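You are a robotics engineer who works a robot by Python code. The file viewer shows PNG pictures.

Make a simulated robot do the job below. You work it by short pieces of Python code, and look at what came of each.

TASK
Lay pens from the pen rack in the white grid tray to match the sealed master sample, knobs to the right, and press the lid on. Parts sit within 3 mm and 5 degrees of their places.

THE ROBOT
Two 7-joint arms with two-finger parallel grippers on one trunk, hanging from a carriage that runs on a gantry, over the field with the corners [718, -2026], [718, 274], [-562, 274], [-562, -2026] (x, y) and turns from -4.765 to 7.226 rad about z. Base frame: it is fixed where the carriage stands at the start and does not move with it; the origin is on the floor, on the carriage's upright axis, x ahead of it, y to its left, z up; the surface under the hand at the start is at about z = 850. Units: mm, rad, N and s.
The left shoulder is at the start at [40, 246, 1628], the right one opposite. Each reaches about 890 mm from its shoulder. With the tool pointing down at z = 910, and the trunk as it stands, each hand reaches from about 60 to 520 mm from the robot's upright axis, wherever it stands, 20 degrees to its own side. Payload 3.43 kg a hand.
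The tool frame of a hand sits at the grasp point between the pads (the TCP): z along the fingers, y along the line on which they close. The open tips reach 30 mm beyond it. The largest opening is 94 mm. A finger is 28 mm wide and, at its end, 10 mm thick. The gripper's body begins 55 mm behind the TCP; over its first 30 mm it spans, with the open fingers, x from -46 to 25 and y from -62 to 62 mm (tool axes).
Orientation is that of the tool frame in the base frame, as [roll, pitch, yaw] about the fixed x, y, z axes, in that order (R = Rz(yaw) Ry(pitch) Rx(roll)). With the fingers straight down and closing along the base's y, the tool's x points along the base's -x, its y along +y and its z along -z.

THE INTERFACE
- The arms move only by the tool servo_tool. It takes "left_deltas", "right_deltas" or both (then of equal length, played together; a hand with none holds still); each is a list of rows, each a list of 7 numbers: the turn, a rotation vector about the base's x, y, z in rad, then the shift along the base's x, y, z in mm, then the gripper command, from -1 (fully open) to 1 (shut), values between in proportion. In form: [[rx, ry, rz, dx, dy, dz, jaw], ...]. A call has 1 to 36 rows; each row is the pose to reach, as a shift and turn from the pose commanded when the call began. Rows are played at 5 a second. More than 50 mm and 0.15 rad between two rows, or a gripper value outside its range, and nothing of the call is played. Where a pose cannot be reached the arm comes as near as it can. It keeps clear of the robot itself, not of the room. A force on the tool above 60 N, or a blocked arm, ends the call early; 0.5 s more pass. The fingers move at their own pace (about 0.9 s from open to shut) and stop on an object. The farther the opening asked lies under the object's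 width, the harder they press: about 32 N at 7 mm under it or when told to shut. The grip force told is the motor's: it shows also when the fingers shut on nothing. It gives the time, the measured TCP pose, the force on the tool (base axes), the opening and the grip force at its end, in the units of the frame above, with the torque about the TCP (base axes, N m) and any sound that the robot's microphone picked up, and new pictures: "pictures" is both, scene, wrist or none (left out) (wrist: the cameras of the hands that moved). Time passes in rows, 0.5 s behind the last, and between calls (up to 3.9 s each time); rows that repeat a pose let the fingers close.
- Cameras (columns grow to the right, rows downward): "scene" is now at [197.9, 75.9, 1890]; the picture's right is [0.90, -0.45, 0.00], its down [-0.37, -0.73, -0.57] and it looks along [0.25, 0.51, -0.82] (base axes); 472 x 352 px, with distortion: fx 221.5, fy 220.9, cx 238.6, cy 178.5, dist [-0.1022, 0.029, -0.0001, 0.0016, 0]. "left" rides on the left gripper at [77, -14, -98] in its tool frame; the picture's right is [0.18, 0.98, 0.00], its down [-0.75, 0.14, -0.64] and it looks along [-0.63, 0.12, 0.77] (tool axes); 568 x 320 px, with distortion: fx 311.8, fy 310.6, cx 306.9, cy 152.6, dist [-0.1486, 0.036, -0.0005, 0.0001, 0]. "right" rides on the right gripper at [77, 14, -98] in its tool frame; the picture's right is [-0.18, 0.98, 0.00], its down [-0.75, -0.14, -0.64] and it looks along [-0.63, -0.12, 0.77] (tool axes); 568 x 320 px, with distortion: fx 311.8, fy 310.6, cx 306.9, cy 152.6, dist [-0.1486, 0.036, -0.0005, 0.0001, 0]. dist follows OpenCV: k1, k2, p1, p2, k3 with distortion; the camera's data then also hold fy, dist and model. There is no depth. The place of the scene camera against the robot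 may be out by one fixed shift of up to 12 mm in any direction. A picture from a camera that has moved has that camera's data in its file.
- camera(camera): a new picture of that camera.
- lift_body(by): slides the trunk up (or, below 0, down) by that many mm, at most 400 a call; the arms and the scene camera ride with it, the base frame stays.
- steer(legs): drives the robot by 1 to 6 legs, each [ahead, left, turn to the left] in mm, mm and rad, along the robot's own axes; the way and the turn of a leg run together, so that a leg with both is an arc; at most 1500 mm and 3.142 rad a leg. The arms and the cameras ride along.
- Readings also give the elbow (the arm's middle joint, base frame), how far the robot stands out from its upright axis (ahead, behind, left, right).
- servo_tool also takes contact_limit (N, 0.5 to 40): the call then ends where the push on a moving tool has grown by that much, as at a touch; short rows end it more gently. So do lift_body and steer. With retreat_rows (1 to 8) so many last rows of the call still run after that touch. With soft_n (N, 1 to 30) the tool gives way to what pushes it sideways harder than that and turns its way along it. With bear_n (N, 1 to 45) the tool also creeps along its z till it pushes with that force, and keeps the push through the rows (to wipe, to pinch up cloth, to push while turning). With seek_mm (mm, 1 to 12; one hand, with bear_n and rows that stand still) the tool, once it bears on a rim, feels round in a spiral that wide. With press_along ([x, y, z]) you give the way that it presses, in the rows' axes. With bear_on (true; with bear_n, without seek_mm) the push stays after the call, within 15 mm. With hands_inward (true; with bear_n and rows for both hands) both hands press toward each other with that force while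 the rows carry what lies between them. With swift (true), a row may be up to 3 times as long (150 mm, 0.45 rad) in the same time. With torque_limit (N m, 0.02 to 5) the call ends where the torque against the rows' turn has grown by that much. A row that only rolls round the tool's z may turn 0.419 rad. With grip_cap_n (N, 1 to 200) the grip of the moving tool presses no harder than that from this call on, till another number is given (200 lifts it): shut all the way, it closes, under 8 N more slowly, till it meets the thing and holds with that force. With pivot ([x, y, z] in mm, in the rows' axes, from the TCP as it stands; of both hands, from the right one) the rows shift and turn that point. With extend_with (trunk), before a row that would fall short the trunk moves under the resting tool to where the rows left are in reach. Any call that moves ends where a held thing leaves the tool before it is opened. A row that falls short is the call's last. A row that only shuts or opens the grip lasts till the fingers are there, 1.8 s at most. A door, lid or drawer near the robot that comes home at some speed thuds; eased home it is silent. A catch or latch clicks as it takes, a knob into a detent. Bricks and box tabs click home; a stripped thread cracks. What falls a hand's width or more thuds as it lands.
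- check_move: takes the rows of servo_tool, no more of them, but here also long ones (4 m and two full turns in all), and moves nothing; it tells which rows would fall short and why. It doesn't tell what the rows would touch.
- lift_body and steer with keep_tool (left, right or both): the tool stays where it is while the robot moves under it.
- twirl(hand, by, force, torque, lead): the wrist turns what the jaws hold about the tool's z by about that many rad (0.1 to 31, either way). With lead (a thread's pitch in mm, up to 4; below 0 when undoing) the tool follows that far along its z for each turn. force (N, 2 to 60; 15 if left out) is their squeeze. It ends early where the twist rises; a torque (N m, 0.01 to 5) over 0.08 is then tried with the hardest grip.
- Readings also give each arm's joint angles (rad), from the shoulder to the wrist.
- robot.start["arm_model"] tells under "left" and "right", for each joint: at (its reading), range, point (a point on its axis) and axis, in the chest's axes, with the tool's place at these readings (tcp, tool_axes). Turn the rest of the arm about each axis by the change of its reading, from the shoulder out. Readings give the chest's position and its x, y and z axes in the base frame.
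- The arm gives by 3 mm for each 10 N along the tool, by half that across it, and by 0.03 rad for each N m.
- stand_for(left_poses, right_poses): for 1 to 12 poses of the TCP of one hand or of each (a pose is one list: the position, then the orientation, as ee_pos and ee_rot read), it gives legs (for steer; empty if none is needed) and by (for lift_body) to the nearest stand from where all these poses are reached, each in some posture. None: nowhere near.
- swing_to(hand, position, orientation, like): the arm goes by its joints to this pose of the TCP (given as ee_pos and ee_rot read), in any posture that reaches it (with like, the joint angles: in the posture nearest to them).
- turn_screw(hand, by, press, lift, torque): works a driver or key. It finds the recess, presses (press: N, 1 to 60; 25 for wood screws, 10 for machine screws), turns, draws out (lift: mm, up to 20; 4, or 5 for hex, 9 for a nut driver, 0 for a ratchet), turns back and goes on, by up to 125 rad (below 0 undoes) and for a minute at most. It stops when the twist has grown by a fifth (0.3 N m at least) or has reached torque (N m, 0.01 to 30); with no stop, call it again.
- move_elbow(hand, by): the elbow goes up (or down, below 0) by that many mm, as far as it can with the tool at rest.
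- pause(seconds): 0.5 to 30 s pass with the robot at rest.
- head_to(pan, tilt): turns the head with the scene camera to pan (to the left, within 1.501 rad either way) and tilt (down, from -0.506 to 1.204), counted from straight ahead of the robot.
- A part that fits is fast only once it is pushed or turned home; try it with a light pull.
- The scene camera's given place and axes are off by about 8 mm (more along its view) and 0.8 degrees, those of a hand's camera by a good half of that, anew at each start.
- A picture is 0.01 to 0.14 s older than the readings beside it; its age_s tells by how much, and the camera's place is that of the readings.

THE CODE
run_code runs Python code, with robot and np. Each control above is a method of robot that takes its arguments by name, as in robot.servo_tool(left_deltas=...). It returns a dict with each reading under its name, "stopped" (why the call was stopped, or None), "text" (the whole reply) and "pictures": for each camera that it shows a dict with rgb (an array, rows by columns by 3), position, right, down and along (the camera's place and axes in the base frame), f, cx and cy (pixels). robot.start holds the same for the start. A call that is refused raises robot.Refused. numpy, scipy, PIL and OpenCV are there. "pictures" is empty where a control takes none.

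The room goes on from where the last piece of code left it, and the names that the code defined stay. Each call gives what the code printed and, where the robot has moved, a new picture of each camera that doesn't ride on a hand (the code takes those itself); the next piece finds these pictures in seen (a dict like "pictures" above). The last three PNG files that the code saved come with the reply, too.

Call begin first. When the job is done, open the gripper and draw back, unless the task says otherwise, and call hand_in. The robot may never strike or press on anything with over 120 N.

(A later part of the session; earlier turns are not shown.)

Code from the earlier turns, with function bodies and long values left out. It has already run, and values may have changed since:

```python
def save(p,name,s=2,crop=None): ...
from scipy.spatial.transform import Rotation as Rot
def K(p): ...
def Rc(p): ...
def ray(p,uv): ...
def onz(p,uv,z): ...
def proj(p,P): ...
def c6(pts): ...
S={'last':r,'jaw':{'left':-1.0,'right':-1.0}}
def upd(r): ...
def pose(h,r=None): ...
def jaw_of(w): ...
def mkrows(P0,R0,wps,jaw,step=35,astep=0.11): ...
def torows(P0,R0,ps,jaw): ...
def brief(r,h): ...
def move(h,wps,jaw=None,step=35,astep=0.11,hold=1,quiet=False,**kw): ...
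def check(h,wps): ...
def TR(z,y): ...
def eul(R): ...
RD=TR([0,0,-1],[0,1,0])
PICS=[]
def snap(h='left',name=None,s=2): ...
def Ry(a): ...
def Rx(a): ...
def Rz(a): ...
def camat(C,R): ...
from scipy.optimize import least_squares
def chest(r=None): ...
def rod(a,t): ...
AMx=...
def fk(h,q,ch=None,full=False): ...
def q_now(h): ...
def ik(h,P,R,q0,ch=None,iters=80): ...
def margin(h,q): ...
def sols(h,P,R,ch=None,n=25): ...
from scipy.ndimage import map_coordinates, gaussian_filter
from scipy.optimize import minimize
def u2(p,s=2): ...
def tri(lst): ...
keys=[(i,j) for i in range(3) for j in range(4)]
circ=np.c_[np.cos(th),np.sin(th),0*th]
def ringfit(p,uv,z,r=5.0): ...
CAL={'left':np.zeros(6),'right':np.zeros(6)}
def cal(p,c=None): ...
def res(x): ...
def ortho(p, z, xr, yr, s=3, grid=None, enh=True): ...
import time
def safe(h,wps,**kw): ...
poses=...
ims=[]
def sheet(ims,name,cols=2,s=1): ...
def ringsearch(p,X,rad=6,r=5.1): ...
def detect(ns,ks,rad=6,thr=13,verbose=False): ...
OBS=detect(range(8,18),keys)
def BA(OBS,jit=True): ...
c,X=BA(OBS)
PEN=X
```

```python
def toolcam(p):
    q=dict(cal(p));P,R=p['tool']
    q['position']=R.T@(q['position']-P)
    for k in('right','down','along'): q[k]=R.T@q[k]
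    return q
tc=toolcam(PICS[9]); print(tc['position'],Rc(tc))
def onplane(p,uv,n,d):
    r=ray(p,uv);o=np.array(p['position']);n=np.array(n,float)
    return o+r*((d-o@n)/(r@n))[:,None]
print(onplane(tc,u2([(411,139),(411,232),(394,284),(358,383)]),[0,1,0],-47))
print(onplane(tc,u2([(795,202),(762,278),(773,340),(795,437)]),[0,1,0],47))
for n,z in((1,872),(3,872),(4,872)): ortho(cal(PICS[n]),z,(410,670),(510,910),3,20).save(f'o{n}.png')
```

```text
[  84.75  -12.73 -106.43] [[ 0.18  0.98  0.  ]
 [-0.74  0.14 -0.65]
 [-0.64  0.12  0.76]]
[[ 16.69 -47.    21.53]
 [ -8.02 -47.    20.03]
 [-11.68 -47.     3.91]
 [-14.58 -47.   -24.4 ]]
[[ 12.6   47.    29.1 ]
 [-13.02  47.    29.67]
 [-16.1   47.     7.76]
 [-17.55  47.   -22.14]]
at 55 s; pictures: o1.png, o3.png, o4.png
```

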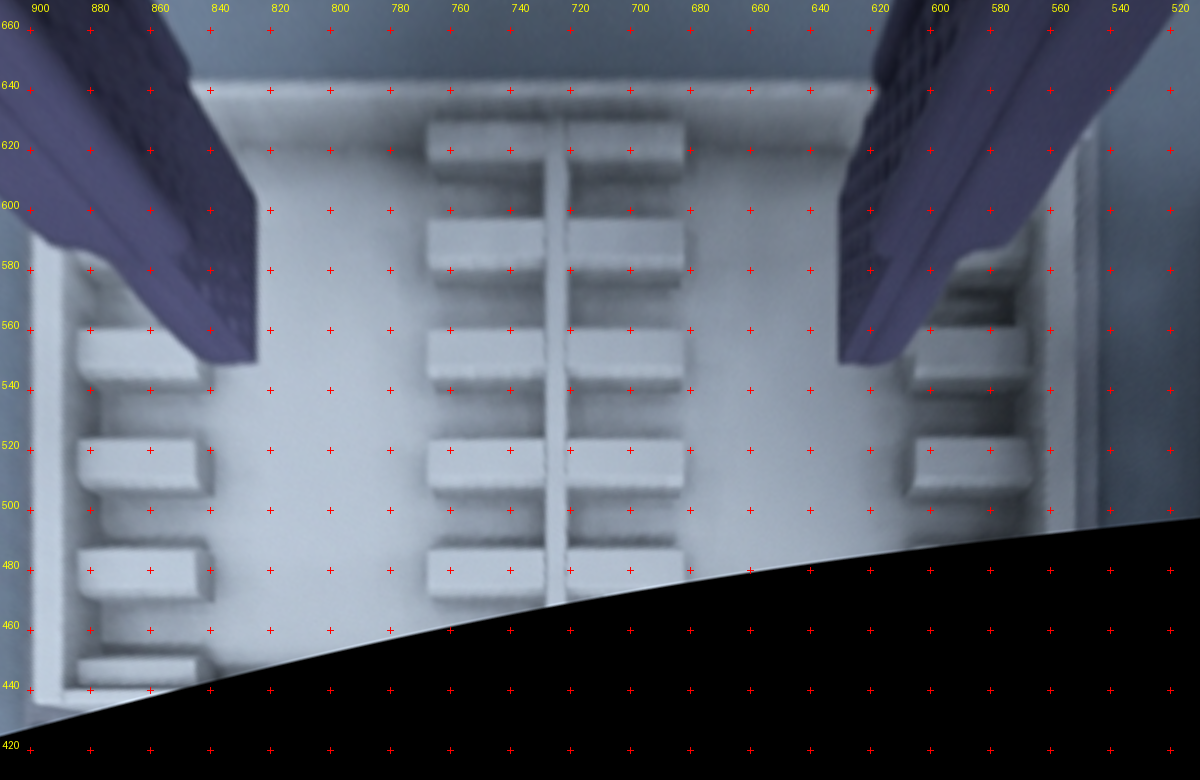

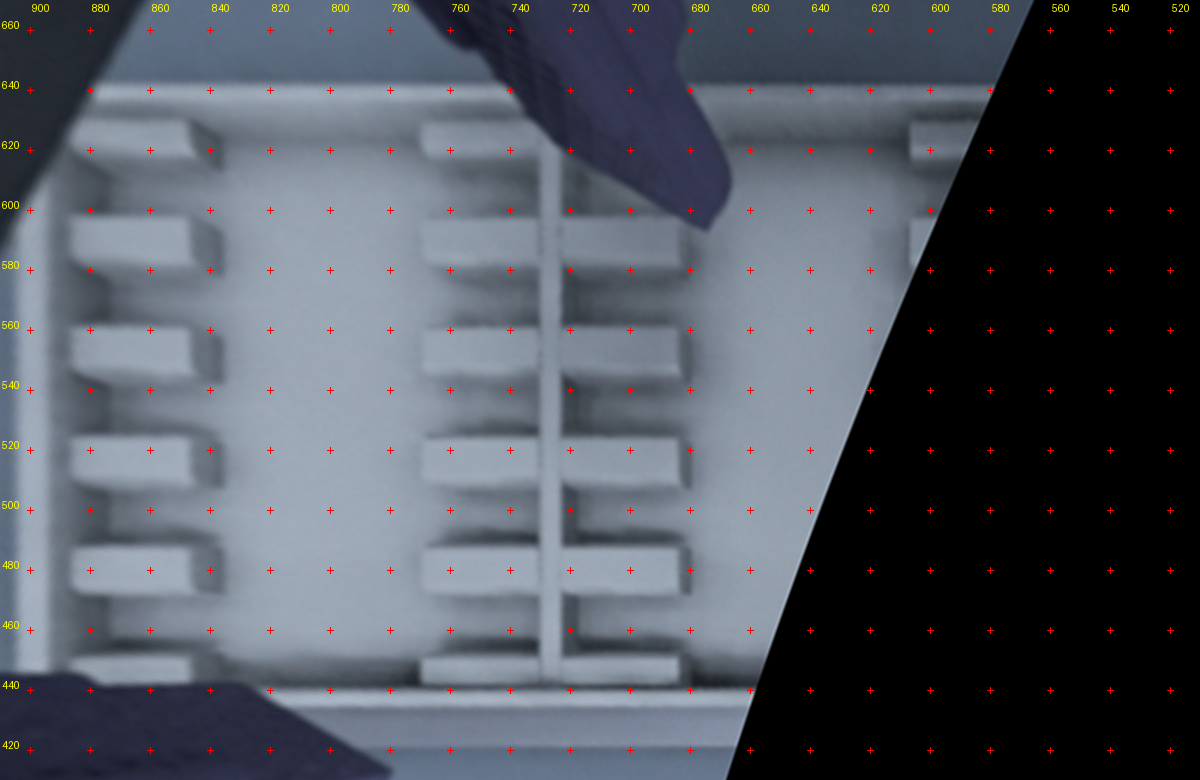

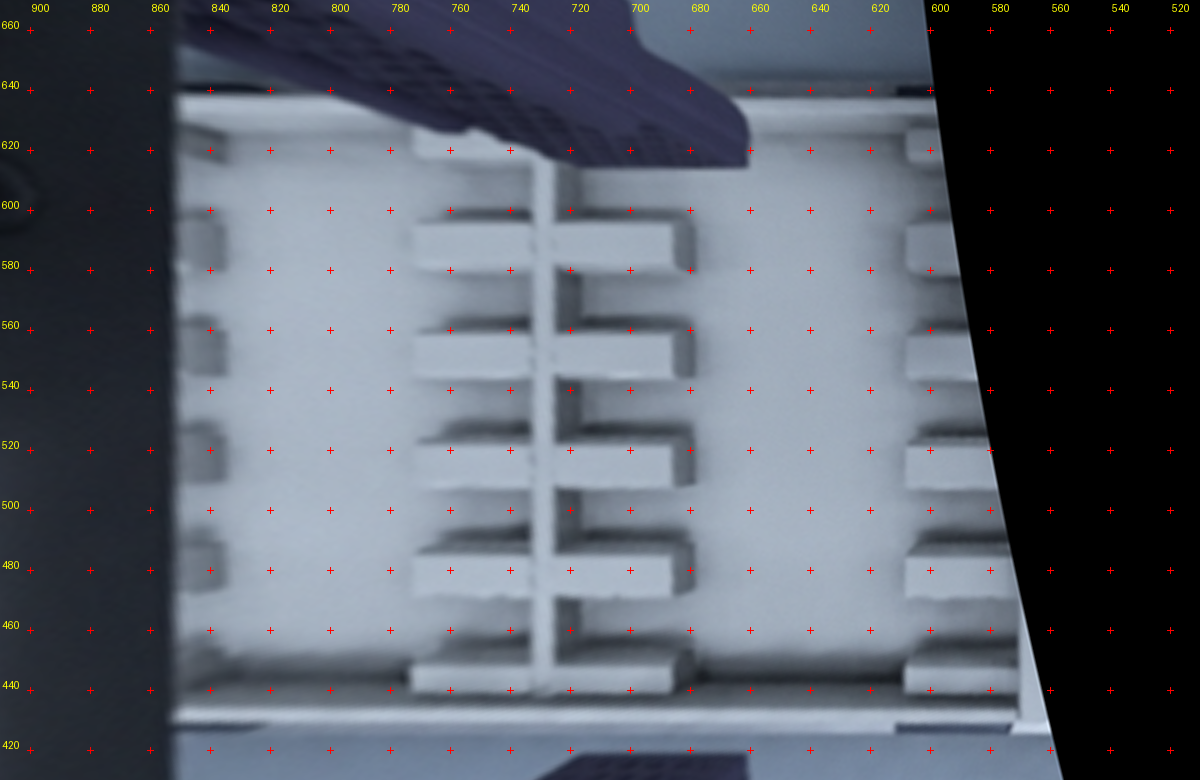

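```python
def hand_frames(C,tilt,az=0):
    # pen axis a (knob->tip), label normal n
    a=Rz(az)@np.array([0,np.cos(np.radians(tilt)),-np.sin(np.radians(tilt))]); n=Rz(az)@np.array([0,np.sin(np.radians(tilt)),np.cos(np.radians(tilt))])
    return a,n
RL=TR([0,0,-1],[1,0,0])
RPa=TR([0,0,-1],[-1,0,0]) # camera at -y ; label = +tool y
RPb=TR([0,0,-1],[1,0,0])  # camera at +y ; label = -tool y
def show(h,P,R,ch,q0):
    q,ok=ik(h,np.array(P,float),R,q0,ch,150); print('  ',h,np.array(P),ok,q,'m',margin(h,q).min().round(2),'elbow',fk(h,q,ch,True)[2][3].round()); return q
for cx,dz in((200,-60),(200,-120)):
    ch=(np.array([cx,267,1628+dz]),np.eye(3)); print(cx,dz)
    for RP,sg in((RPa,1),(RPb,-1)):
        q0=np.array([0.3,0,-0.7,1.3,0,-1.5,0.8+(1.57 if sg<0 else -1.57)])
        for P in([476,277,1005],[591,450,1005],[591,450,1070],[476,450,1070]): q=show('right',P,RP,ch,q0)
        for tilt in(0,30,45):
            C=np.array([560,600,1090-tilt]);a,n=hand_frames(C,tilt)
            show('right',C-80*a,TR(a,sg*n),ch,q)
    q0=np.array([0,0,0.4,1.5,0,-1.5,-2])
    for P in([460,645,888],[605,645,888],[460,810,888],[605,810,888],[460,645,960]): q=show('left',P,RL,ch,q0)
    for tilt in(0,30,45):
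        C=np.array([560,600,1090-tilt]);a,n=hand_frames(C,tilt)
        show('left',C+23*n,TR(-n,[1,0,0]),ch,q)
```

```text
200 -60
   right [ 476  277 1005] True [-0.09  0.09 -0.82  1.7  -0.01 -1.57 -0.74] m 0.44 elbow [ 231.   11. 1228.]
   right [ 591  450 1005] True [ 0.43 -0.4  -0.82  0.79 -0.26 -1.35 -0.43] m 0.0 elbow [ 385.  174. 1301.]
   right [ 591  450 1070] True [ 0.34 -0.39 -0.82  1.07  0.03 -1.58 -0.71] m 0.01 elbow [ 362.  171. 1288.]
   right [ 476  450 1070] True [ 0.15 -0.25 -1.07  1.39  0.08 -1.68 -0.57] m 0.15 elbow [ 302.  132. 1253.]
   right [ 560.  520. 1090.] True [ 0.37 -0.4   0.06  0.39 -1.22 -0.2   0.71] m 0.0 elbow [ 383.  151. 1288.]
   right [ 560.    530.72 1100.  ] True [ 0.09 -0.4  -0.33  1.14 -0.9  -0.73  1.15] m 0.0 elbow [ 298.  162. 1264.]
   right [ 560.    543.43 1101.57] True [ 0.15 -0.4  -0.52  1.18 -0.72 -0.95  1.24] m 0.0 elbow [ 313.  167. 1270.]
   right [ 476  277 1005] True [-0.09  0.09 -0.82  1.7  -0.01 -1.57  2.4 ] m 0.44 elbow [ 231.   11. 1228.]
   right [ 591  450 1005] True [ 0.43 -0.4  -0.82  0.79 -0.26 -1.35  2.72] m 0.0 elbow [ 385.  174. 1301.]
   right [ 591  450 1070] True [ 0.34 -0.39 -0.82  1.07  0.03 -1.58  2.43] m 0.01 elbow [ 362.  171. 1288.]
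   right [ 476  450 1070] True [ 0.15 -0.25 -1.07  1.39  0.09 -1.68  2.57] m 0.15 elbow [ 302.  132. 1253.]
   right [ 560.  520. 1090.] False [ 0.49 -0.4   1.09  0.03 -0.84 -0.97  3.  ] m 0.0 elbow [ 404.  128. 1290.]
   right [ 560.    530.72 1100.  ] False [-0.45 -0.4  -0.61  1.86 -0.04 -1.27  3.  ] m 0.0 elbow [ 129.  170. 1283.]
   right [ 560.    543.43 1101.57] False [-0.28 -0.4  -0.71  1.74  0.24 -1.38  3.  ] m 0.0 elbow [ 180.  172. 1269.]
   left [460 645 888] True [-0.27 -0.13  0.51  1.51 -0.05 -1.21 -2.05] m 0.27 elbow [ 176.  483. 1235.]
   left [605 645 888] True [ 0.08  0.02  0.35  1.13  0.03 -1.21 -1.95] m 0.42 elbow [ 298.  531. 1233.]
   left [460 810 888] True [-0.03  0.07  0.89  1.19 -0.19 -1.22 -2.28] m 0.47 elbow [ 249.  559. 1231.]
   left [605 810 888] True [ 0.31  0.27  0.61  0.7  -0.06 -1.1  -2.18] m 0.66 elbow [ 363.  620. 1269.]
   left [460 645 960] True [-0.33 -0.18  0.51  1.78 -0.04 -1.4  -2.07] m 0.22 elbow [ 158.  467. 1241.]
   left [ 560.  600. 1113.] True [-0.16 -0.01  0.23  2.02  0.08 -1.86 -1.87] m 0.14 elbow [ 216.  515. 1229.]
   left [ 560.    611.5  1079.92] False [ 0.22 -0.35  0.95  1.76 -0.13 -2.01 -2.3 ] m 0.0 elbow [ 330.  419. 1254.]
   left [ 560.    616.26 1061.26] False [ 0.31 -0.34  1.07  1.58  0.07 -2.01 -2.55] m 0.0 elbow [ 354.  426. 1259.]
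200 -120
   right [ 476  277 1005] True [-0.09  0.09 -0.82  1.86 -0.01 -1.73 -0.74] m 0.28 elbow [ 230.   12. 1168.]
   right [ 591  450 1005] True [ 0.34 -0.39 -0.82  1.05  0.03 -1.57 -0.71] m 0.01 elbow [ 362.  171. 1228.]
   right [ 591  450 1070] True [ 0.34 -0.39 -0.82  1.23  0.03 -1.75 -0.71] m 0.01 elbow [ 363.  170. 1228.]
   right [ 476  450 1070] True [ 0.16 -0.27 -1.07  1.53  0.08 -1.84 -0.55] m 0.14 elbow [ 307.  136. 1195.]
   right [ 560.  520. 1090.] False [ 0.07 -0.4  -0.44  1.73  1.47 -2.01 -0.98] m 0.0 elbow [ 288.  165. 1204.]
   right [ 560.    530.72 1100.  ] False [ 0.07 -0.4  -0.75  1.75  1.47 -1.98 -0.68] m 0.0 elbow [ 285.  173. 1207.]
   right [ 560.    543.43 1101.57] True [ 0.21 -0.39 -0.56  1.31 -0.92 -1.03  1.54] m 0.02 elbow [ 329.  164. 1212.]
   right [ 476  277 1005] True [-0.09  0.09 -0.82  1.86 -0.01 -1.73  2.41] m 0.28 elbow [ 230.   12. 1168.]
   right [ 591  450 1005] True [ 0.34 -0.39 -0.82  1.05  0.03 -1.57  2.43] m 0.01 elbow [ 362.  171. 1228.]
   right [ 591  450 1070] True [ 0.34 -0.39 -0.82  1.23  0.03 -1.75  2.43] m 0.01 elbow [ 363.  170. 1228.]
   right [ 476  450 1070] True [ 0.16 -0.27 -1.07  1.53  0.08 -1.84  2.59] m 0.14 elbow [ 307.  136. 1195.]
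   right [ 560.  520. 1090.] False [ 0.07 -0.4  -0.44  1.73  1.47 -2.01  2.16] m 0.0 elbow [ 288.  165. 1204.]
   right [ 560.    530.72 1100.  ] False [ 0.07 -0.4  -0.75  1.75  1.47 -1.98  2.47] m 0.0 elbow [ 285.  173. 1207.]
   right [ 560.    543.43 1101.57] False [-0.19 -0.4  -0.79  1.68  0.21 -1.36  3.  ] m 0.0 elbow [ 204.  174. 1206.]
   left [460 645 888] True [-0.32 -0.18  0.51  1.73 -0.05 -1.37 -2.06] m 0.23 elbow [ 160.  469. 1180.]
   left [605 645 888] True [ 0.02  0.    0.35  1.38  0.03 -1.4  -1.95] m 0.4 elbow [ 276.  524. 1170.]
   left [460 810 888] True [-0.05 -0.01  0.94  1.44 -0.2  -1.4  -2.31] m 0.39 elbow [ 243.  536. 1169.]
   left [605 810 888] True [ 0.22  0.19  0.66  1.05 -0.08 -1.34 -2.17] m 0.6 elbow [ 335.  597. 1192.]
   left [460 645 960] True [-0.35 -0.21  0.51  1.97 -0.04 -1.56 -2.08] m 0.19 elbow [ 151.  459. 1184.]
   left [ 560.  600. 1113.] False [-0.12 -0.03  0.26  2.15  0.   -2.01 -1.84] m 0.0 elbow [ 230.  511. 1168.]
   left [ 560.    611.5  1079.92] False [ 0.12 -0.4   0.83  1.95 -0.07 -2.01 -2.29] m 0.0 elbow [ 300.  402. 1192.]
   left [ 560.    616.26 1061.26] False [ 0.3  -0.4   1.13  1.81 -0.21 -2.01 -2.36] m 0.0 elbow [ 347.  407. 1203.]
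at 55 s; pictures: none, as the robot has not moved
```

```python
def ik2(h,P,R,q0,ch=None,iters=60):
    m=AMx[h]; lo,hi=m['rg'].T; q=np.array(q0,float)
    for it in range(iters):
        p,Rr,pts,axs=fk(h,q,ch,True)
        e=np.r_[(P-p)/300,Rot.from_matrix(R@Rr.T).as_rotvec()]
        J=np.r_[np.cross(axs,p-pts).T/300,axs.T]
        Ji=J.T@np.linalg.inv(J@J.T+1e-3*np.eye(6))
        g=np.exp(-(q-lo)/.25)-np.exp(-(hi-q)/.25)
        dq=Ji@e+((np.eye(7)-Ji@J)@g*0.25 if it<iters-6 else 0)
        n=np.abs(dq).max()
        if n>0.3: dq*=0.3/n
        q=np.clip(q+dq,lo,hi)
    return q,np.linalg.norm(e)<3e-3
def mg(h,P,R,ch,q0):
    q,ok=ik2(h,np.array(P,float),R,q0,ch,35); return (margin(h,q).min() if ok else -1),q
qr0=np.array([0.2,0,-0.5,1.3,0,-1.5,-0.8]); ql0=np.array([0,0,0.4,1.5,0,-1.5,-2])
t0=time.time()
for cx,hd,dz in((200,15,-80),(260,15,-60),(260,25,-80),(300,25,-40),(260,35,-130),(320,35,-80)):
    ch=(np.array([cx,267,1628+dz]),Rz(hd))
    a1=[mg('right',P,RPa,ch,qr0)[0] for P in([476,277,1005],[476,277,1070],[591,450,1005],[476,450,1070])]
    a2=[mg('left',P,RL,ch,ql0)[0] for P in([460,645,950],[605,810,888])]
    best=[]
    for C in([600,560,1080],[560,620,1050],[660,560,1050],[620,620,1030]):
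        for tilt in(0,20):
            for az in(0,-25):
                a,n=hand_frames(C,tilt,az);C=np.array(C)
                m1=mg('right',C-80*a,TR(a,n),ch,np.array([0.2,0,-0.3,1.1,-.5,-.5,1.2]))[0]; m2=mg('left',C+23*n,TR(-n,Rz(az)@[1,0,0]),ch,ql0)[0]
                best.append((round(min(m1,m2),2),round(m1,2),round(m2,2),C.tolist(),tilt,az))
    best.sort(reverse=True)
    print(cx,hd,dz,np.array(a1),np.array(a2)); [print('    ',[float(x) if not isinstance(x,list) else x for x in b]) for b in best[:3]]
print(time.time()-t0)
```

```text
200 15 -80 [0.4  0.22 0.19 0.23] [0.38 0.23]
     [0.29, 0.36, 0.29, [620, 620, 1030], 0.0, 0.0]
     [0.29, 0.29, 0.29, [620, 620, 1030], 0.0, -25.0]
     [0.26, 0.48, 0.26, [660, 560, 1050], 0.0, 0.0]
260 15 -60 [0.48 0.3  0.23 0.28] [0.36 0.62]
     [0.31, 0.35, 0.31, [620, 620, 1030], 0.0, 0.0]
     [0.27, 0.48, 0.27, [660, 560, 1050], 0.0, 0.0]
     [0.27, 0.4, 0.27, [660, 560, 1050], 0.0, -25.0]
260 25 -80 [0.46 0.28 0.33 0.21] [0.41 0.43]
     [0.28, 0.46, 0.28, [620, 620, 1030], 0.0, 0.0]
     [0.28, 0.36, 0.28, [620, 620, 1030], 0.0, -25.0]
     [0.25, 0.59, 0.25, [660, 560, 1050], 0.0, 0.0]
300 25 -40 [0.57 0.39 0.34 0.32] [0.44 0.29]
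     [0.37, 0.42, 0.37, [620, 620, 1030], 0.0, 0.0]
     [0.33, 0.56, 0.33, [660, 560, 1050], 0.0, 0.0]
     [0.33, 0.42, 0.33, [660, 560, 1050], 0.0, -25.0]
260 35 -130 [0.27 0.1  0.25 0.06] [0.4  0.42]
     [0.18, 0.57, 0.18, [620, 620, 1030], 0.0, 0.0]
     [0.18, 0.45, 0.18, [620, 620, 1030], 0.0, -25.0]
     [0.16, 0.68, 0.16, [660, 560, 1050], 0.0, 0.0]
320 35 -80 [0.41 0.22 0.38 0.2 ] [0.44 0.49]
     [0.27, 0.52, 0.27, [620, 620, 1030], 0.0, 0.0]
     [0.27, 0.37, 0.27, [620, 620, 1030], 0.0, -25.0]
     [0.23, 0.63, 0.23, [660, 560, 1050], 0.0, 0.0]
7.137578725814819
at 55 s; pictures: none, as the robot has not moved
```

```python
r=move('left',[([530,500,1110],RL)])
r=upd(robot.steer(legs=[[205,0,0],[0,0,float(np.radians(22))]])); print(r['robot x, y, heading'],r['stopped'])
r=upd(robot.lift_body(by=-50)); print(r['text'])
r=upd(robot.head_to(pan=0.55,tilt=1.2))
save(r['pictures']['scene'],'a.png',2.5)
```

```text
left P [ 530.3  500.3 1110.1] rot [ 3.14 -0.    1.57] F [-0.2, 0.0, 1.0] w 93.9 g 0.1 stop None t 55.8
    ["left joints allow a turn about the tool's z of: [4.189, -2.269]"]
[302.0, 264.2, 0.372] None
clock: 59.8
left_ee_pos: [621.1, 641.7, 1059.7]
left_ee_rot: [3.141, -0.005, 1.942]
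left_ft_force: [-0.1, -0.4, 0.1]
left_ft_torque: [-0.01, 0.02, 0.01]
left_width: 93.9
left_grasp_force: 0.1
left_joint angles: [1.187, 0.702, -1.831, 1.592, -1.065, -0.305, 0.852]
left_elbow: [417.5, 784.5, 1465.7]
right_ee_pos: [651.2, 206.6, 1136.5]
right_ee_rot: [-3.141, -0.002, -2.77]
right_ft_force: [-0.1, 0.2, 0.0]
right_ft_torque: [0.02, 0.0, -0.01]
right_width: 94.0
right_grasp_force: 0.1
right_joint angles: [-0.349, -0.087, -0.075, 2.208, -0.358, -1.883, 0.384]
right_elbow: [340.7, 48.9, 1252.0]
trunk travel left (down, up): [-731.0, 50.0]
robot x, y, heading: [302.0, 264.2, 0.372]
stands out: [513.0, 110.0, 520.0, 308.0]
chest position: [303.5, 266.2, 1578.5]
chest axes: [[0.9318, 0.363, 0.0], [-0.363, 0.9318, 0.0], [0.0, 0.0, 1.0]]
head pan, tilt: [0.899, 1.098]
at 61 s; pictures: scene, a.png
```

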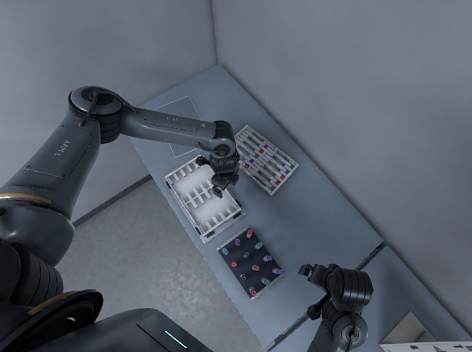

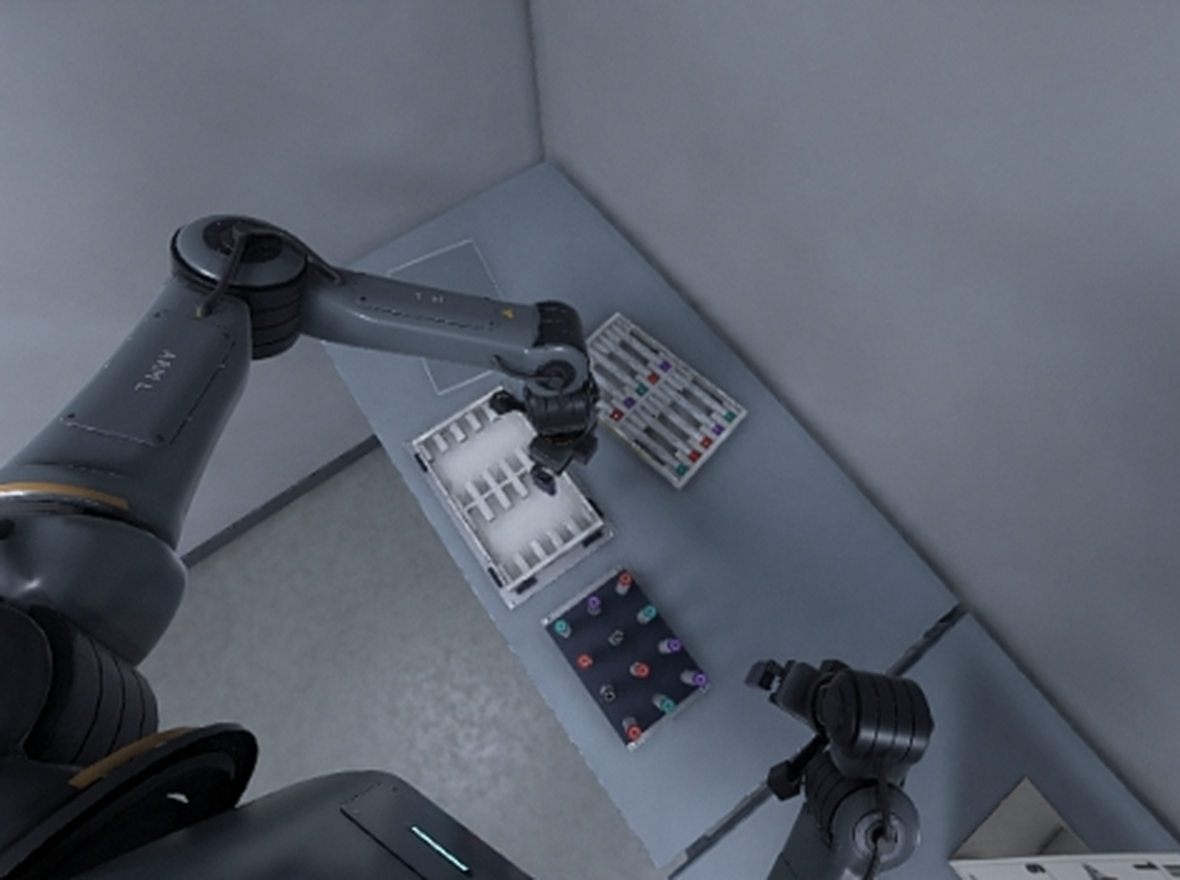

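```python
safe('left',[([540,830,1060],RL)],hold=3); print(q_now('left')); snap('left','l.png')
ims=[];n0=len(PICS)
poses=[([560,270,1100],Rz(55)@RD),([540,290,1085],RPa),([540,350,1075],RPa),([540,330,1070],Rz(90)@Ry(15)@RD),([520,280,1080],Rz(70)@Ry(-20)@RD),([470,350,1085],Rz(10)@Ry(-15)@RD),([490,420,1085],Rz(-30)@RD),([540,270,1090],Rz(120)@RD)]
for w in poses:
    if safe('right',[w],hold=3,quiet=True): ims.append(snap('right')['rgb']); print(q_now('right'))
sheet(ims,'sh.png')
```

```text
left P [ 539.5  829.5 1061.3] rot [3.14 0.   1.57] F [-0.5, 1.3, -0.3] w 93.9 g 0.1 stop None t 62.9
    ["left joints allow a turn about the tool's z of: [3.142, -3.142]"]
[ 1.24  1.06 -1.93  1.48 -0.91 -0.1   0.05]
pic 18 cam [ 525.3  907.5 1158.1] along [ 0.12 -0.63 -0.77]
pic 19 cam [ 504.4  214.9 1197.5] along [ 0.46  0.45 -0.77]
[-0.41  0.05 -0.39  2.15 -0.55 -1.77  0.33]
pic 20 cam [ 526.2  214.4 1183.4] along [ 0.12  0.63 -0.77]
[-0.39  0.04 -0.43  2.08 -0.73 -1.75 -0.06]
pic 21 cam [ 525.2  272.  1173.7] along [ 0.12  0.63 -0.77]
[-0.24  0.01 -0.58  1.92 -0.7  -1.75  0.06]
SKIP right hand would fall short: row 1 (row 1: the arm would meet the robot's body; short by 18.0 mm and 0.262 rad; the last pose is in reach with the trunk moved by -50.0 mm; with extend_with the robot looks for a place from which the rows are in reach)
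pic 22 cam [ 469.2  188.2 1146.5] along [ 0.4   0.76 -0.5 ]
[-0.24  0.62 -0.88  2.21 -0.31 -1.21  0.51]
pic 23 cam [ 369.5  346.1 1160.5] along [ 0.82  0.02 -0.58]
[ 0.41  0.32 -1.79  2.    0.6  -1.75  1.37]
pic 24 cam [ 429.7  470.3 1182. ] along [ 0.49 -0.41 -0.77]
[ 0.15  0.07 -1.34  1.76  0.83 -1.79  1.41]
pic 25 cam [ 568.4  198.7 1188.1] along [-0.21  0.61 -0.76]
[-0.35  0.26 -0.64  2.15 -0.07 -1.72 -0.96]
at 80 s; pictures: scene, l.png, sh.png
```

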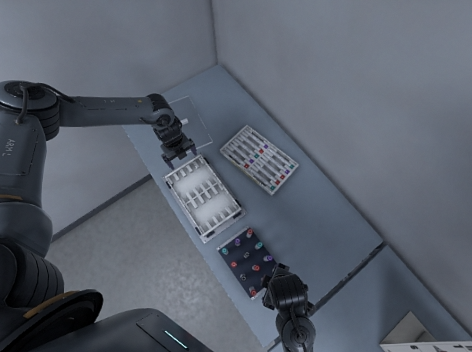

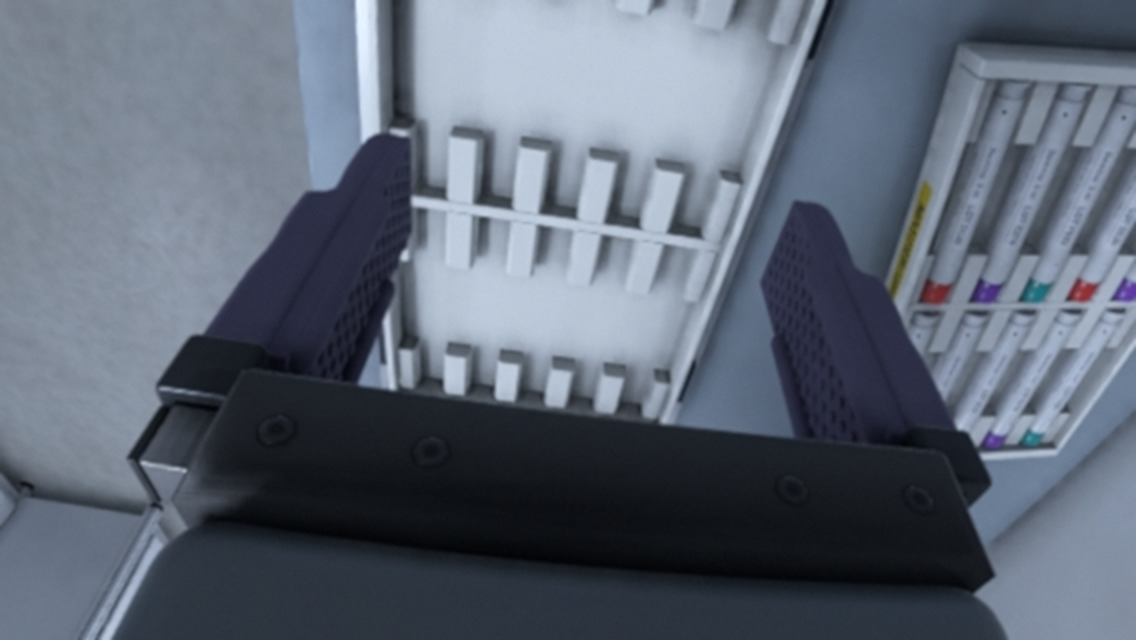

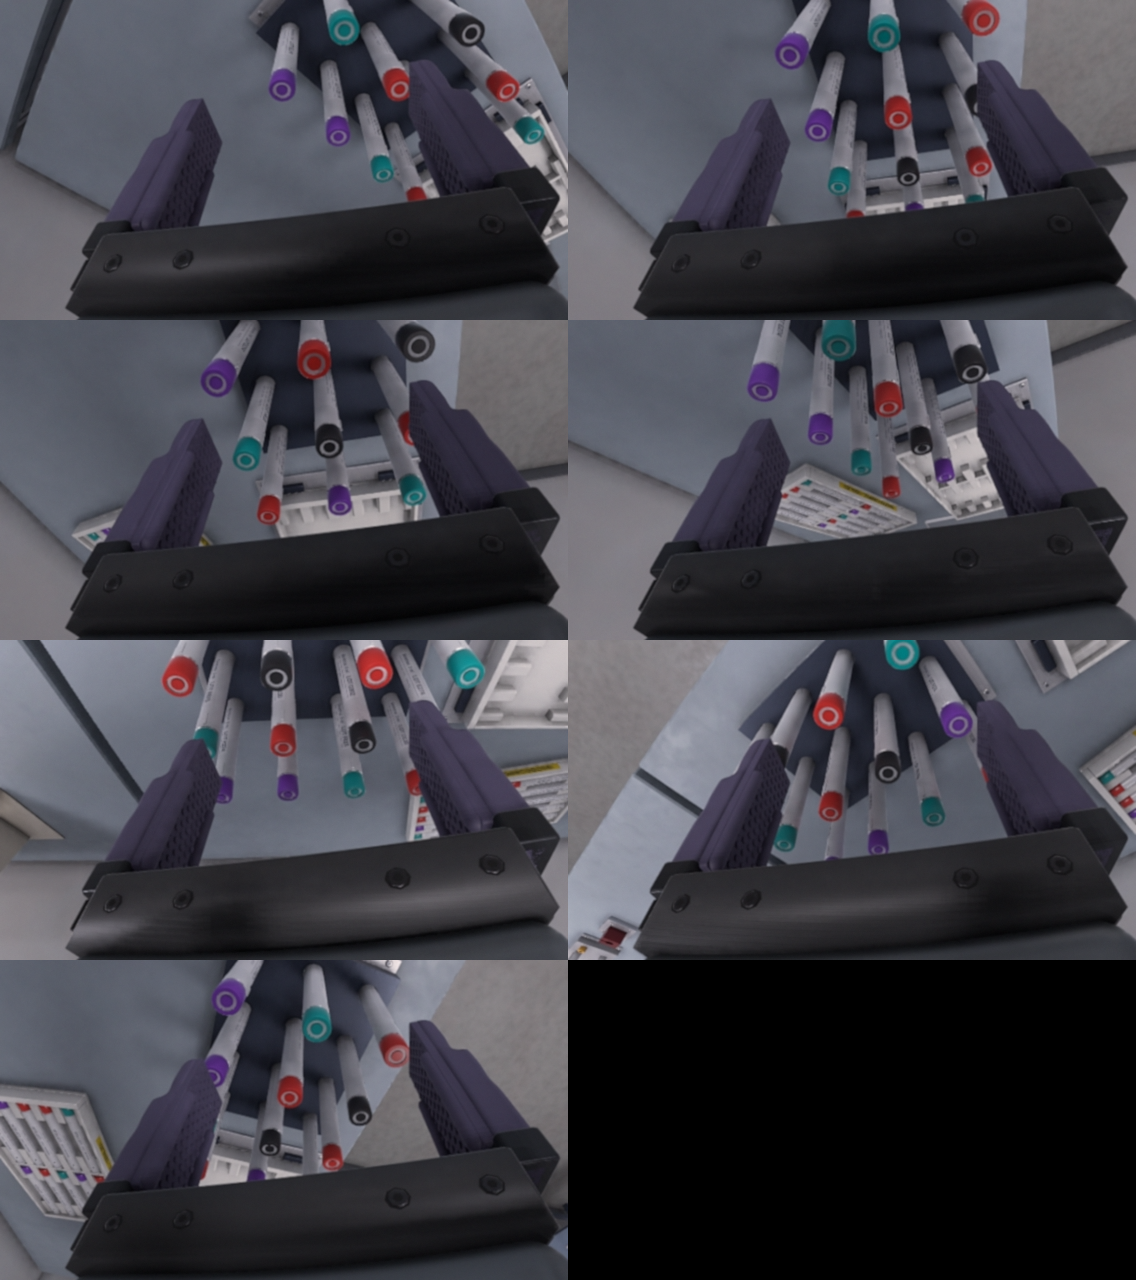

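```python
OBL=list(OBS)
OR=detect(range(19,26),keys,rad=14,thr=16)
PENL=dict(PEN)
c,X=BA(OR); CAL.update(c); PEN=X
OR=detect(range(19,26),keys,rad=3,thr=13)
c,X=BA(OR); CAL.update(c); PENR=X
for k in keys: print(k,X[k],X[k]-PENL[k])
```

```text
19 8 [ 0.23 -2.48] [0.89 0.82]
20 8 [ 0.67 -0.59] [0.13 0.45]
21 8 [ 1.2 -0.4] [0.2 0.5]
22 6 [ 0.46 -2.69] [0.69 0.8 ]
23 7 [ 0.69 -3.24] [0.9  0.92]
24 8 [ 2.73 -2.02] [0.51 0.99]
25 8 [-0.98 -0.69] [0.4  0.51]
cal [-0.58  0.66  1.85  0.03  0.21  0.43] sd [0.88 0.94 1.81 0.12 0.11 0.34] rms 0.09007717540442847
jit [[-0.96  0.15  0.18 -0.02 -0.02  0.03]
 [ 0.4  -0.08 -0.12  0.01  0.02 -0.06]
 [-0.09 -0.37 -0.1   0.05  0.01  0.  ]
 [ 0.02 -0.09  0.19  0.01  0.    0.01]
 [-0.07  0.29  0.02 -0.03 -0.01 -0.02]
 [ 0.17 -0.47 -0.    0.03  0.03  0.01]
 [ 0.06  1.26 -0.13 -0.06 -0.01  0.03]]
19 8 [-0.17 -1.18] [0.32 0.29]
20 8 [0.09 0.47] [0.18 0.22]
21 8 [ 0.74 -0.27] [0.13 0.1 ]
22 6 [0.23 0.13] [0.13 0.05]
23 7 [-0.65 -0.04] [0.11 0.06]
24 8 [0.92 0.18] [0.17 0.06]
25 8 [-1.84  0.25] [0.36 0.19]
cal [-0.59  0.66  1.8   0.01  0.21  0.45] sd [0.88 0.95 1.8  0.12 0.11 0.34] rms 0.08873434729172329
jit [[-0.95  0.15  0.2  -0.02 -0.02  0.03]
 [ 0.39 -0.09 -0.09  0.01  0.02 -0.07]
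 [-0.09 -0.37 -0.1   0.04  0.01  0.01]
 [ 0.03 -0.09  0.18  0.01 -0.    0.01]
 [-0.07  0.28  0.01 -0.03 -0.01 -0.02]
 [ 0.16 -0.45 -0.    0.04  0.03  0.02]
 [ 0.07  1.27 -0.16 -0.06 -0.01  0.02]]
(0, 0) [ 474.75  276.7  1001.22] [-1.11 -0.13 -4.52]
(0, 1) [ 474.92  335.17 1001.61] [-0.98  0.69 -4.23]
(0, 2) [ 475.32  393.69 1001.41] [-0.56  1.57 -4.32]
(0, 3) [ 475.61  452.09 1001.75] [-0.38  2.27 -3.95]
(1, 0) [ 532.95  276.48 1001.56] [-0.51 -0.34 -4.18]
(1, 1) [ 533.33  334.87 1001.57] [-0.19  0.42 -4.26]
(1, 2) [ 533.71  393.37 1001.68] [ 0.15  1.29 -4.22]
(1, 3) [ 534.    451.7  1001.74] [ 0.34  1.94 -4.04]
(2, 0) [ 591.33  276.23 1001.56] [ 0.23 -0.53 -4.22]
(2, 1) [ 591.61  334.46 1001.82] [ 0.66  0.04 -4.23]
(2, 2) [ 592.12  392.97 1001.69] [ 0.88  0.95 -4.13]
(2, 3) [ 591.53  448.48 1004.61] [ 0.14 -1.21 -1.22]
at 80 s; pictures: none, as the robot has not moved
```

```python
c,X=BA(OBL+OR); CAL.update(c); PEN=X
for k in keys: print(k,X[k])
r=move('left',[([535,805,1000],RL)],jaw=1,hold=5)
snap('left','l.png')
r=move('left',[([535,805,915],RL)])
r=move('left',[([535,805,875],RL)],step=2,contact_limit=3)
print(r['text'])
```

```text
cal [ 8.65  3.66 -8.63 -0.05 -0.82  0.31 -1.6   0.22  0.08  0.01  0.25  0.3 ] sd [0.87 0.61 1.21 0.08 0.08 0.18 0.8  0.59 1.17 0.09 0.09 0.18] rms 0.09833787606122074
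jit [[ 0.26  0.63 -0.32 -0.12  0.01 -0.02]
 [-0.14  0.6   0.24 -0.06  0.   -0.03]
 [-0.44  0.1  -0.03 -0.01 -0.01 -0.01]
 [ 1.29 -0.28  0.18  0.07  0.1  -0.04]
 [-1.28  0.39  0.66 -0.03 -0.   -0.01]
 [-0.45 -0.3   0.17  0.03 -0.15  0.03]
 [ 0.36 -0.92 -0.15  0.09  0.    0.02]
 [ 0.5   0.09 -0.16 -0.    0.06  0.06]
 [-0.24 -0.71  0.    0.02 -0.01  0.  ]
 [ 0.19  0.07 -0.63 -0.01 -0.07  0.02]
 [-0.76  0.43  0.25 -0.02 -0.01  0.02]
 [ 0.71  0.   -0.21 -0.01  0.03 -0.06]
 [ 0.47 -0.18 -0.13  0.03  0.06  0.  ]
 [-0.36 -0.08  0.23  0.   -0.03  0.02]
 [-0.49 -0.05  0.2   0.01 -0.04 -0.01]
 [ 0.03 -1.26 -0.07  0.05  0.01  0.01]
 [ 0.29  1.27 -0.24 -0.07 -0.    0.03]]
(0, 0) [ 475.19  276.71 1004.42]
(0, 1) [ 475.31  334.71 1004.62]
(0, 2) [ 475.47  392.7  1004.52]
(0, 3) [ 475.67  450.71 1004.63]
(1, 0) [ 533.04  276.58 1004.55]
(1, 1) [ 533.26  334.54 1004.62]
(1, 2) [ 533.45  392.52 1004.72]
(1, 3) [ 533.68  450.49 1004.63]
(2, 0) [ 590.99  276.42 1004.63]
(2, 1) [ 591.1   334.33 1004.82]
(2, 2) [ 591.44  392.31 1004.68]
(2, 3) [ 591.75  450.29 1004.69]
left P [536.8 804.3 998. ] rot [3.14 0.   1.57] F [-0.2, 1.2, 0.0] w 0.0 g 25.4 stop None t 81.3
    ["left joints allow a turn about the tool's z of: [3.316, -3.142]"]
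pic 26 cam [ 520.7  881.1 1096.7] along [ 0.12 -0.63 -0.76]
left P [533.8 806.3 916.1] rot [-3.14 -0.01  1.57] F [0.1, 0.4, -0.6] w 0.0 g 24.8 stop None t 82.6
    ["left joints allow a turn about the tool's z of: [3.316, -6.283]"]
left P [534.4 805.4 892.5] rot [ 3.14 -0.    1.57] F [-0.7, 0.2, 0.6] w 0.0 g 24.8 stop stopped in row 14 (left hand): the force on the tool changed by as much as was asked; the commanded pose now lies on the row's line, as far along as the tool got t 85.9
    ["left joints allow a turn about the tool's z of: [3.316, -6.283]", "stopped in row 14 (left hand): the force on the tool changed by as much as was asked; the commanded pose now lies on the row's line, as far along as the tool got"]
clock: 85.9
left_ee_pos: [534.4, 805.4, 892.5]
left_ee_rot: [3.138, -0.003, 1.567]
left_ft_force: [-0.7, 0.2, 0.6]
left_ft_torque: [-0.01, 0.0, 0.0]
left_width: 0.0
left_grasp_force: 24.8
left_joint angles: [0.899, 0.7, -1.981, 0.944, -0.59, 0.012, -0.005]
left_elbow: [374.4, 772.6, 1397.6]
right_ee_pos: [541.5, 271.5, 1089.4]
right_ee_rot: [3.139, 0.005, -1.052]
right_ft_force: [0.1, 0.0, -0.6]
right_ft_torque: [-0.06, 0.0, 0.0]
right_width: 94.0
right_grasp_force: 0.0
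right_joint angles: [-0.354, 0.262, -0.644, 2.155, -0.073, -1.717, -0.958]
right_elbow: [368.5, -44.7, 1260.9]
left joints allow a turn about the tool's z of: [3.316, -6.283]
trunk travel left (down, up): [-731.0, 50.0]
robot x, y, heading: [302.0, 264.2, 0.372]
stands out: [464.0, 127.0, 521.0, 389.0]
chest position: [303.4, 266.2, 1578.3]
chest axes: [[0.9318, 0.363, 0.0], [-0.363, 0.9318, 0.0], [0.0, 0.0, 1.0]]
head pan, tilt: [0.55, 1.201]
stopped in row 14 (left hand): the force on the tool changed by as much as was asked; the commanded pose now lies on the row's line, as far along as the tool got
at 86 s; pictures: scene, l.png
```

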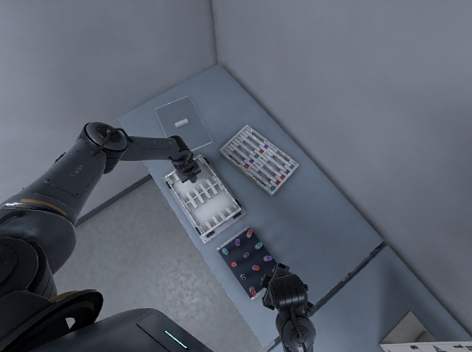

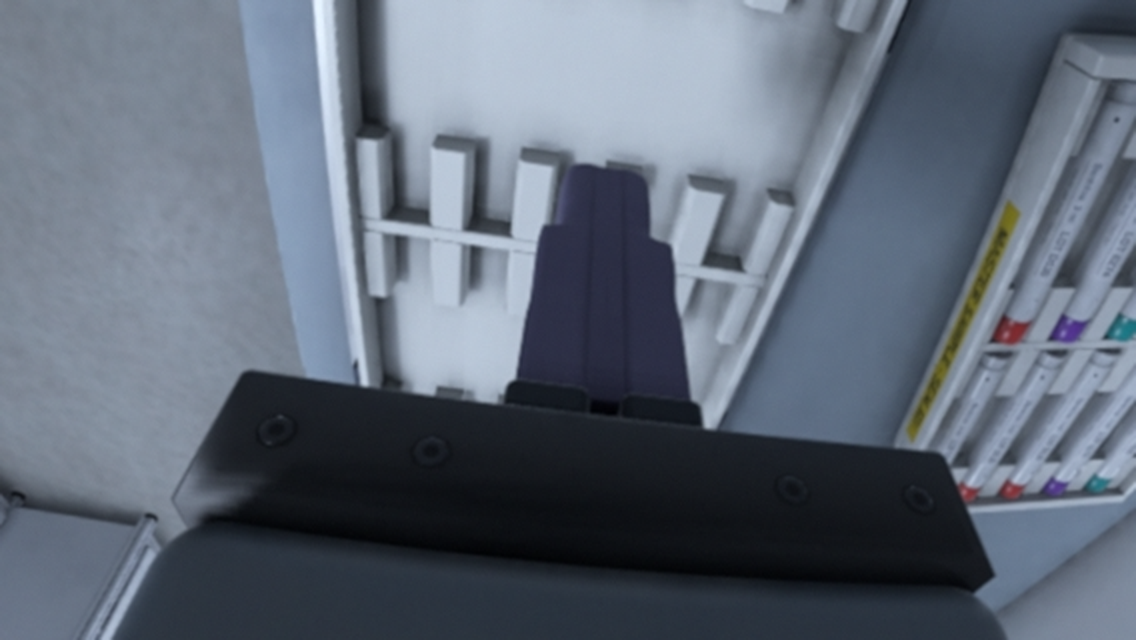

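```python
CMD={h:pose(h) for h in('left','right')}
def resync():
    for h in('left','right'): CMD[h]=pose(h)
def _after(h,r,tgt,gain):
    P,R=pose(h,r)
    if r['stopped'] or 'out of reach' in r['text']: CMD[h]=(P,R); return
    Pc,Rc_=tgt
    if np.linalg.norm(P-Pc)>6: gain=1
    CMD[h]=(Pc+gain*(P-Pc),Rot.from_rotvec(gain*Rot.from_matrix(R@Rc_.T).as_rotvec()).as_matrix()@Rc_)
def brief(r,h):
    P,R=pose(h,r)
    print(h,'P',P,'rot',r[h+'_ee_rot'],'F',r[h+'_ft_force'],'w',r[h+'_width'],'g',r[h+'_grasp_force'],'t',r['clock'])
    ex=[l for l in r['text'].split('\n') if not any(l.startswith(k) for k in('clock','left_','right_','trunk travel','robot x','stands out','chest','head pan','left joints allow','right joints allow'))]
    if ex: print('   ',ex)
    return ex
def move(h,wps,jaw=None,step=35,astep=0.11,hold=2,quiet=False,gain=0.15,**kw):
    if jaw is None: jaw=S['jaw'][h]
    S['jaw'][h]=jaw
    ps=mkrows(*CMD[h],wps,jaw,step,astep); ps+= [ps[-1]]*hold
    while ps:
        ch,ps=ps[:36],ps[36:]
        r=upd(robot.servo_tool(**{h+'_deltas':torows(*CMD[h],ch,jaw)},**kw))
        _after(h,r,ch[-1],0 if ps else gain)
        if r['stopped'] or 'out of reach' in r['text']: break
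    if not quiet or r['stopped'] or 'out of reach' in r['text']: brief(r,h)
    return r
def rel(h,d,**kw): return move(h,[(CMD[h][0]+np.array(d,float),CMD[h][1])],**kw)
for i in range(4):
    r=rel('left',[0,0,-1],hold=4,gain=0)
    if r['left_ft_force'][2]>8: break
for i in range(5): r=rel('left',[0,0,1],hold=4,gain=0)
```

```text
left P [534.4 805.4 892.5] rot [3.14, -0.003, 1.569] F [-1.0, -0.3, 4.0] w 0.0 g 25.1 t 87.0
left P [534.4 805.4 892.5] rot [-3.141, 0.0, 1.571] F [-2.3, -1.0, 6.2] w 0.0 g 25.4 t 88.1
left P [534.5 805.4 892.5] rot [-3.141, 0.0, 1.571] F [-2.7, -1.1, 11.0] w 0.0 g 25.1 t 89.2
left P [534.4 805.4 892.5] rot [3.14, 0.0, 1.571] F [-1.3, -2.4, 6.0] w 0.0 g 24.7 t 90.3
left P [534.4 805.4 892.5] rot [3.14, -0.001, 1.571] F [-1.4, 0.0, 3.6] w 0.0 g 24.6 t 91.4
left P [534.7 804.9 892.6] rot [3.138, -0.002, 1.57] F [0.0, 0.2, 0.4] w 0.0 g 24.5 t 92.5
left P [533.9 805.1 894.6] rot [3.138, -0.002, 1.572] F [0.0, 0.2, -0.1] w 0.0 g 24.8 t 93.6
left P [533.1 804.3 894.7] rot [3.138, -0.002, 1.57] F [-1.0, -0.5, 0.9] w 0.0 g 24.9 t 94.7
at 95 s; pictures: scene
```

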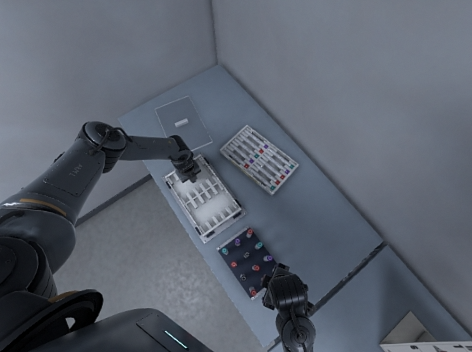

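```python
def touch(h,xy,z0,z1,R,lim=3,up=None):
    move(h,[([*CMD[h][0][:2],z0+10],R)],quiet=True,hold=0,gain=0)
    move(h,[([*xy,z0+10],R),([*xy,z0],R)],quiet=True)
    r=move(h,[([*xy,z1],R)],step=1.5,contact_limit=lim,quiet=True)
    if r['stopped']:
        r=rel(h,[0,0,-0.7],hold=3,gain=0)
    z=pose(h)[0][2]
    move(h,[([*xy,z0],R)],quiet=True)
    return z
print('div',touch('left',(551.5,752),930,895,RL))
print('mid',touch('left',(533.5,727),930,895,RL))
print('rim',touch('left',(636,790),932,895,RL))
```

```text
left P [552.1 753.7 906.7] rot [-3.14, 0.005, 1.568] F [0.1, 0.0, 1.2] w 0.0 g 25.2 t 100.8
    ["stopped in row 19 (left hand): the force on the tool changed by as much as was asked; the commanded pose now lies on the row's line, as far along as the tool got"]
left P [552.1 753.7 906.6] rot [3.142, 0.003, 1.568] F [0.3, 0.3, 1.7] w 0.0 g 25.1 t 101.7
div 906.6
left P [535.4 725.5 907.2] rot [3.141, 0.001, 1.571] F [0.9, -0.5, 0.0] w 0.0 g 25.1 t 108.0
    ["stopped in row 18 (left hand): the force on the tool changed by as much as was asked; the commanded pose now lies on the row's line, as far along as the tool got"]
left P [535.3 725.7 907.2] rot [-3.14, 0.003, 1.571] F [-1.7, -1.4, 3.8] w 0.0 g 25.2 t 108.9
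mid 907.2
left P [635.6 789.4 915. ] rot [-3.138, -0.007, 1.57] F [-0.2, 0.4, 1.1] w 0.0 g 25.4 t 115.4
    ["stopped in row 13 (left hand): the force on the tool changed by as much as was asked; the commanded pose now lies on the row's line, as far along as the tool got"]
left P [635.7 789.6 914.8] rot [-3.137, -0.005, 1.57] F [-0.7, -0.4, 2.2] w 0.0 g 24.8 t 116.2
rim 914.8
at 117 s; pictures: scene
```

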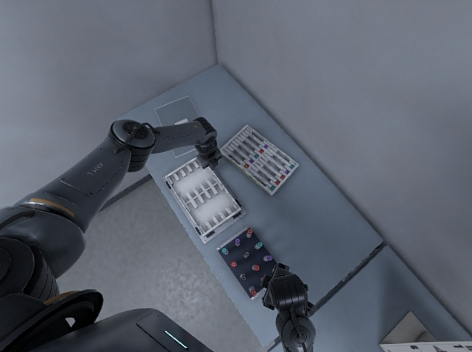

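```python
move('left',[([600,790,990],RL)],quiet=True,hold=0)
n0=len(PICS)
for i,P in enumerate([[540,885,1040],[540,800,990],[540,715,1010]]):
    move('left',[(P,RL)],jaw=-1,hold=5); p=snap('left')
    ortho(cal(p),876.7,(420,650),(540,910),3.5,20).save(f'o{i}.png')
```

```text
left P [ 539.5  886.3 1040.1] rot [-3.14, 0.005, 1.573] F [0.0, 0.2, -0.5] w 94.3 g 0.1 t 119.7
pic 27 cam [ 525.1  963.5 1136.4] along [ 0.12 -0.63 -0.76]
left P [538.1 802.7 990.3] rot [-3.14, 0.005, 1.573] F [0.7, -0.1, -0.1] w 94.3 g 0.2 t 121.4
pic 28 cam [ 525.1  878.9 1087.3] along [ 0.12 -0.63 -0.76]
left P [ 540.   715.7 1009.1] rot [-3.14, 0.005, 1.573] F [0.7, -0.1, -0.1] w 94.3 g 0.1 t 123.1
pic 29 cam [ 525.4  792.9 1108.2] along [ 0.12 -0.64 -0.76]
at 123 s; pictures: scene, o0.png, o1.png, o2.png
```

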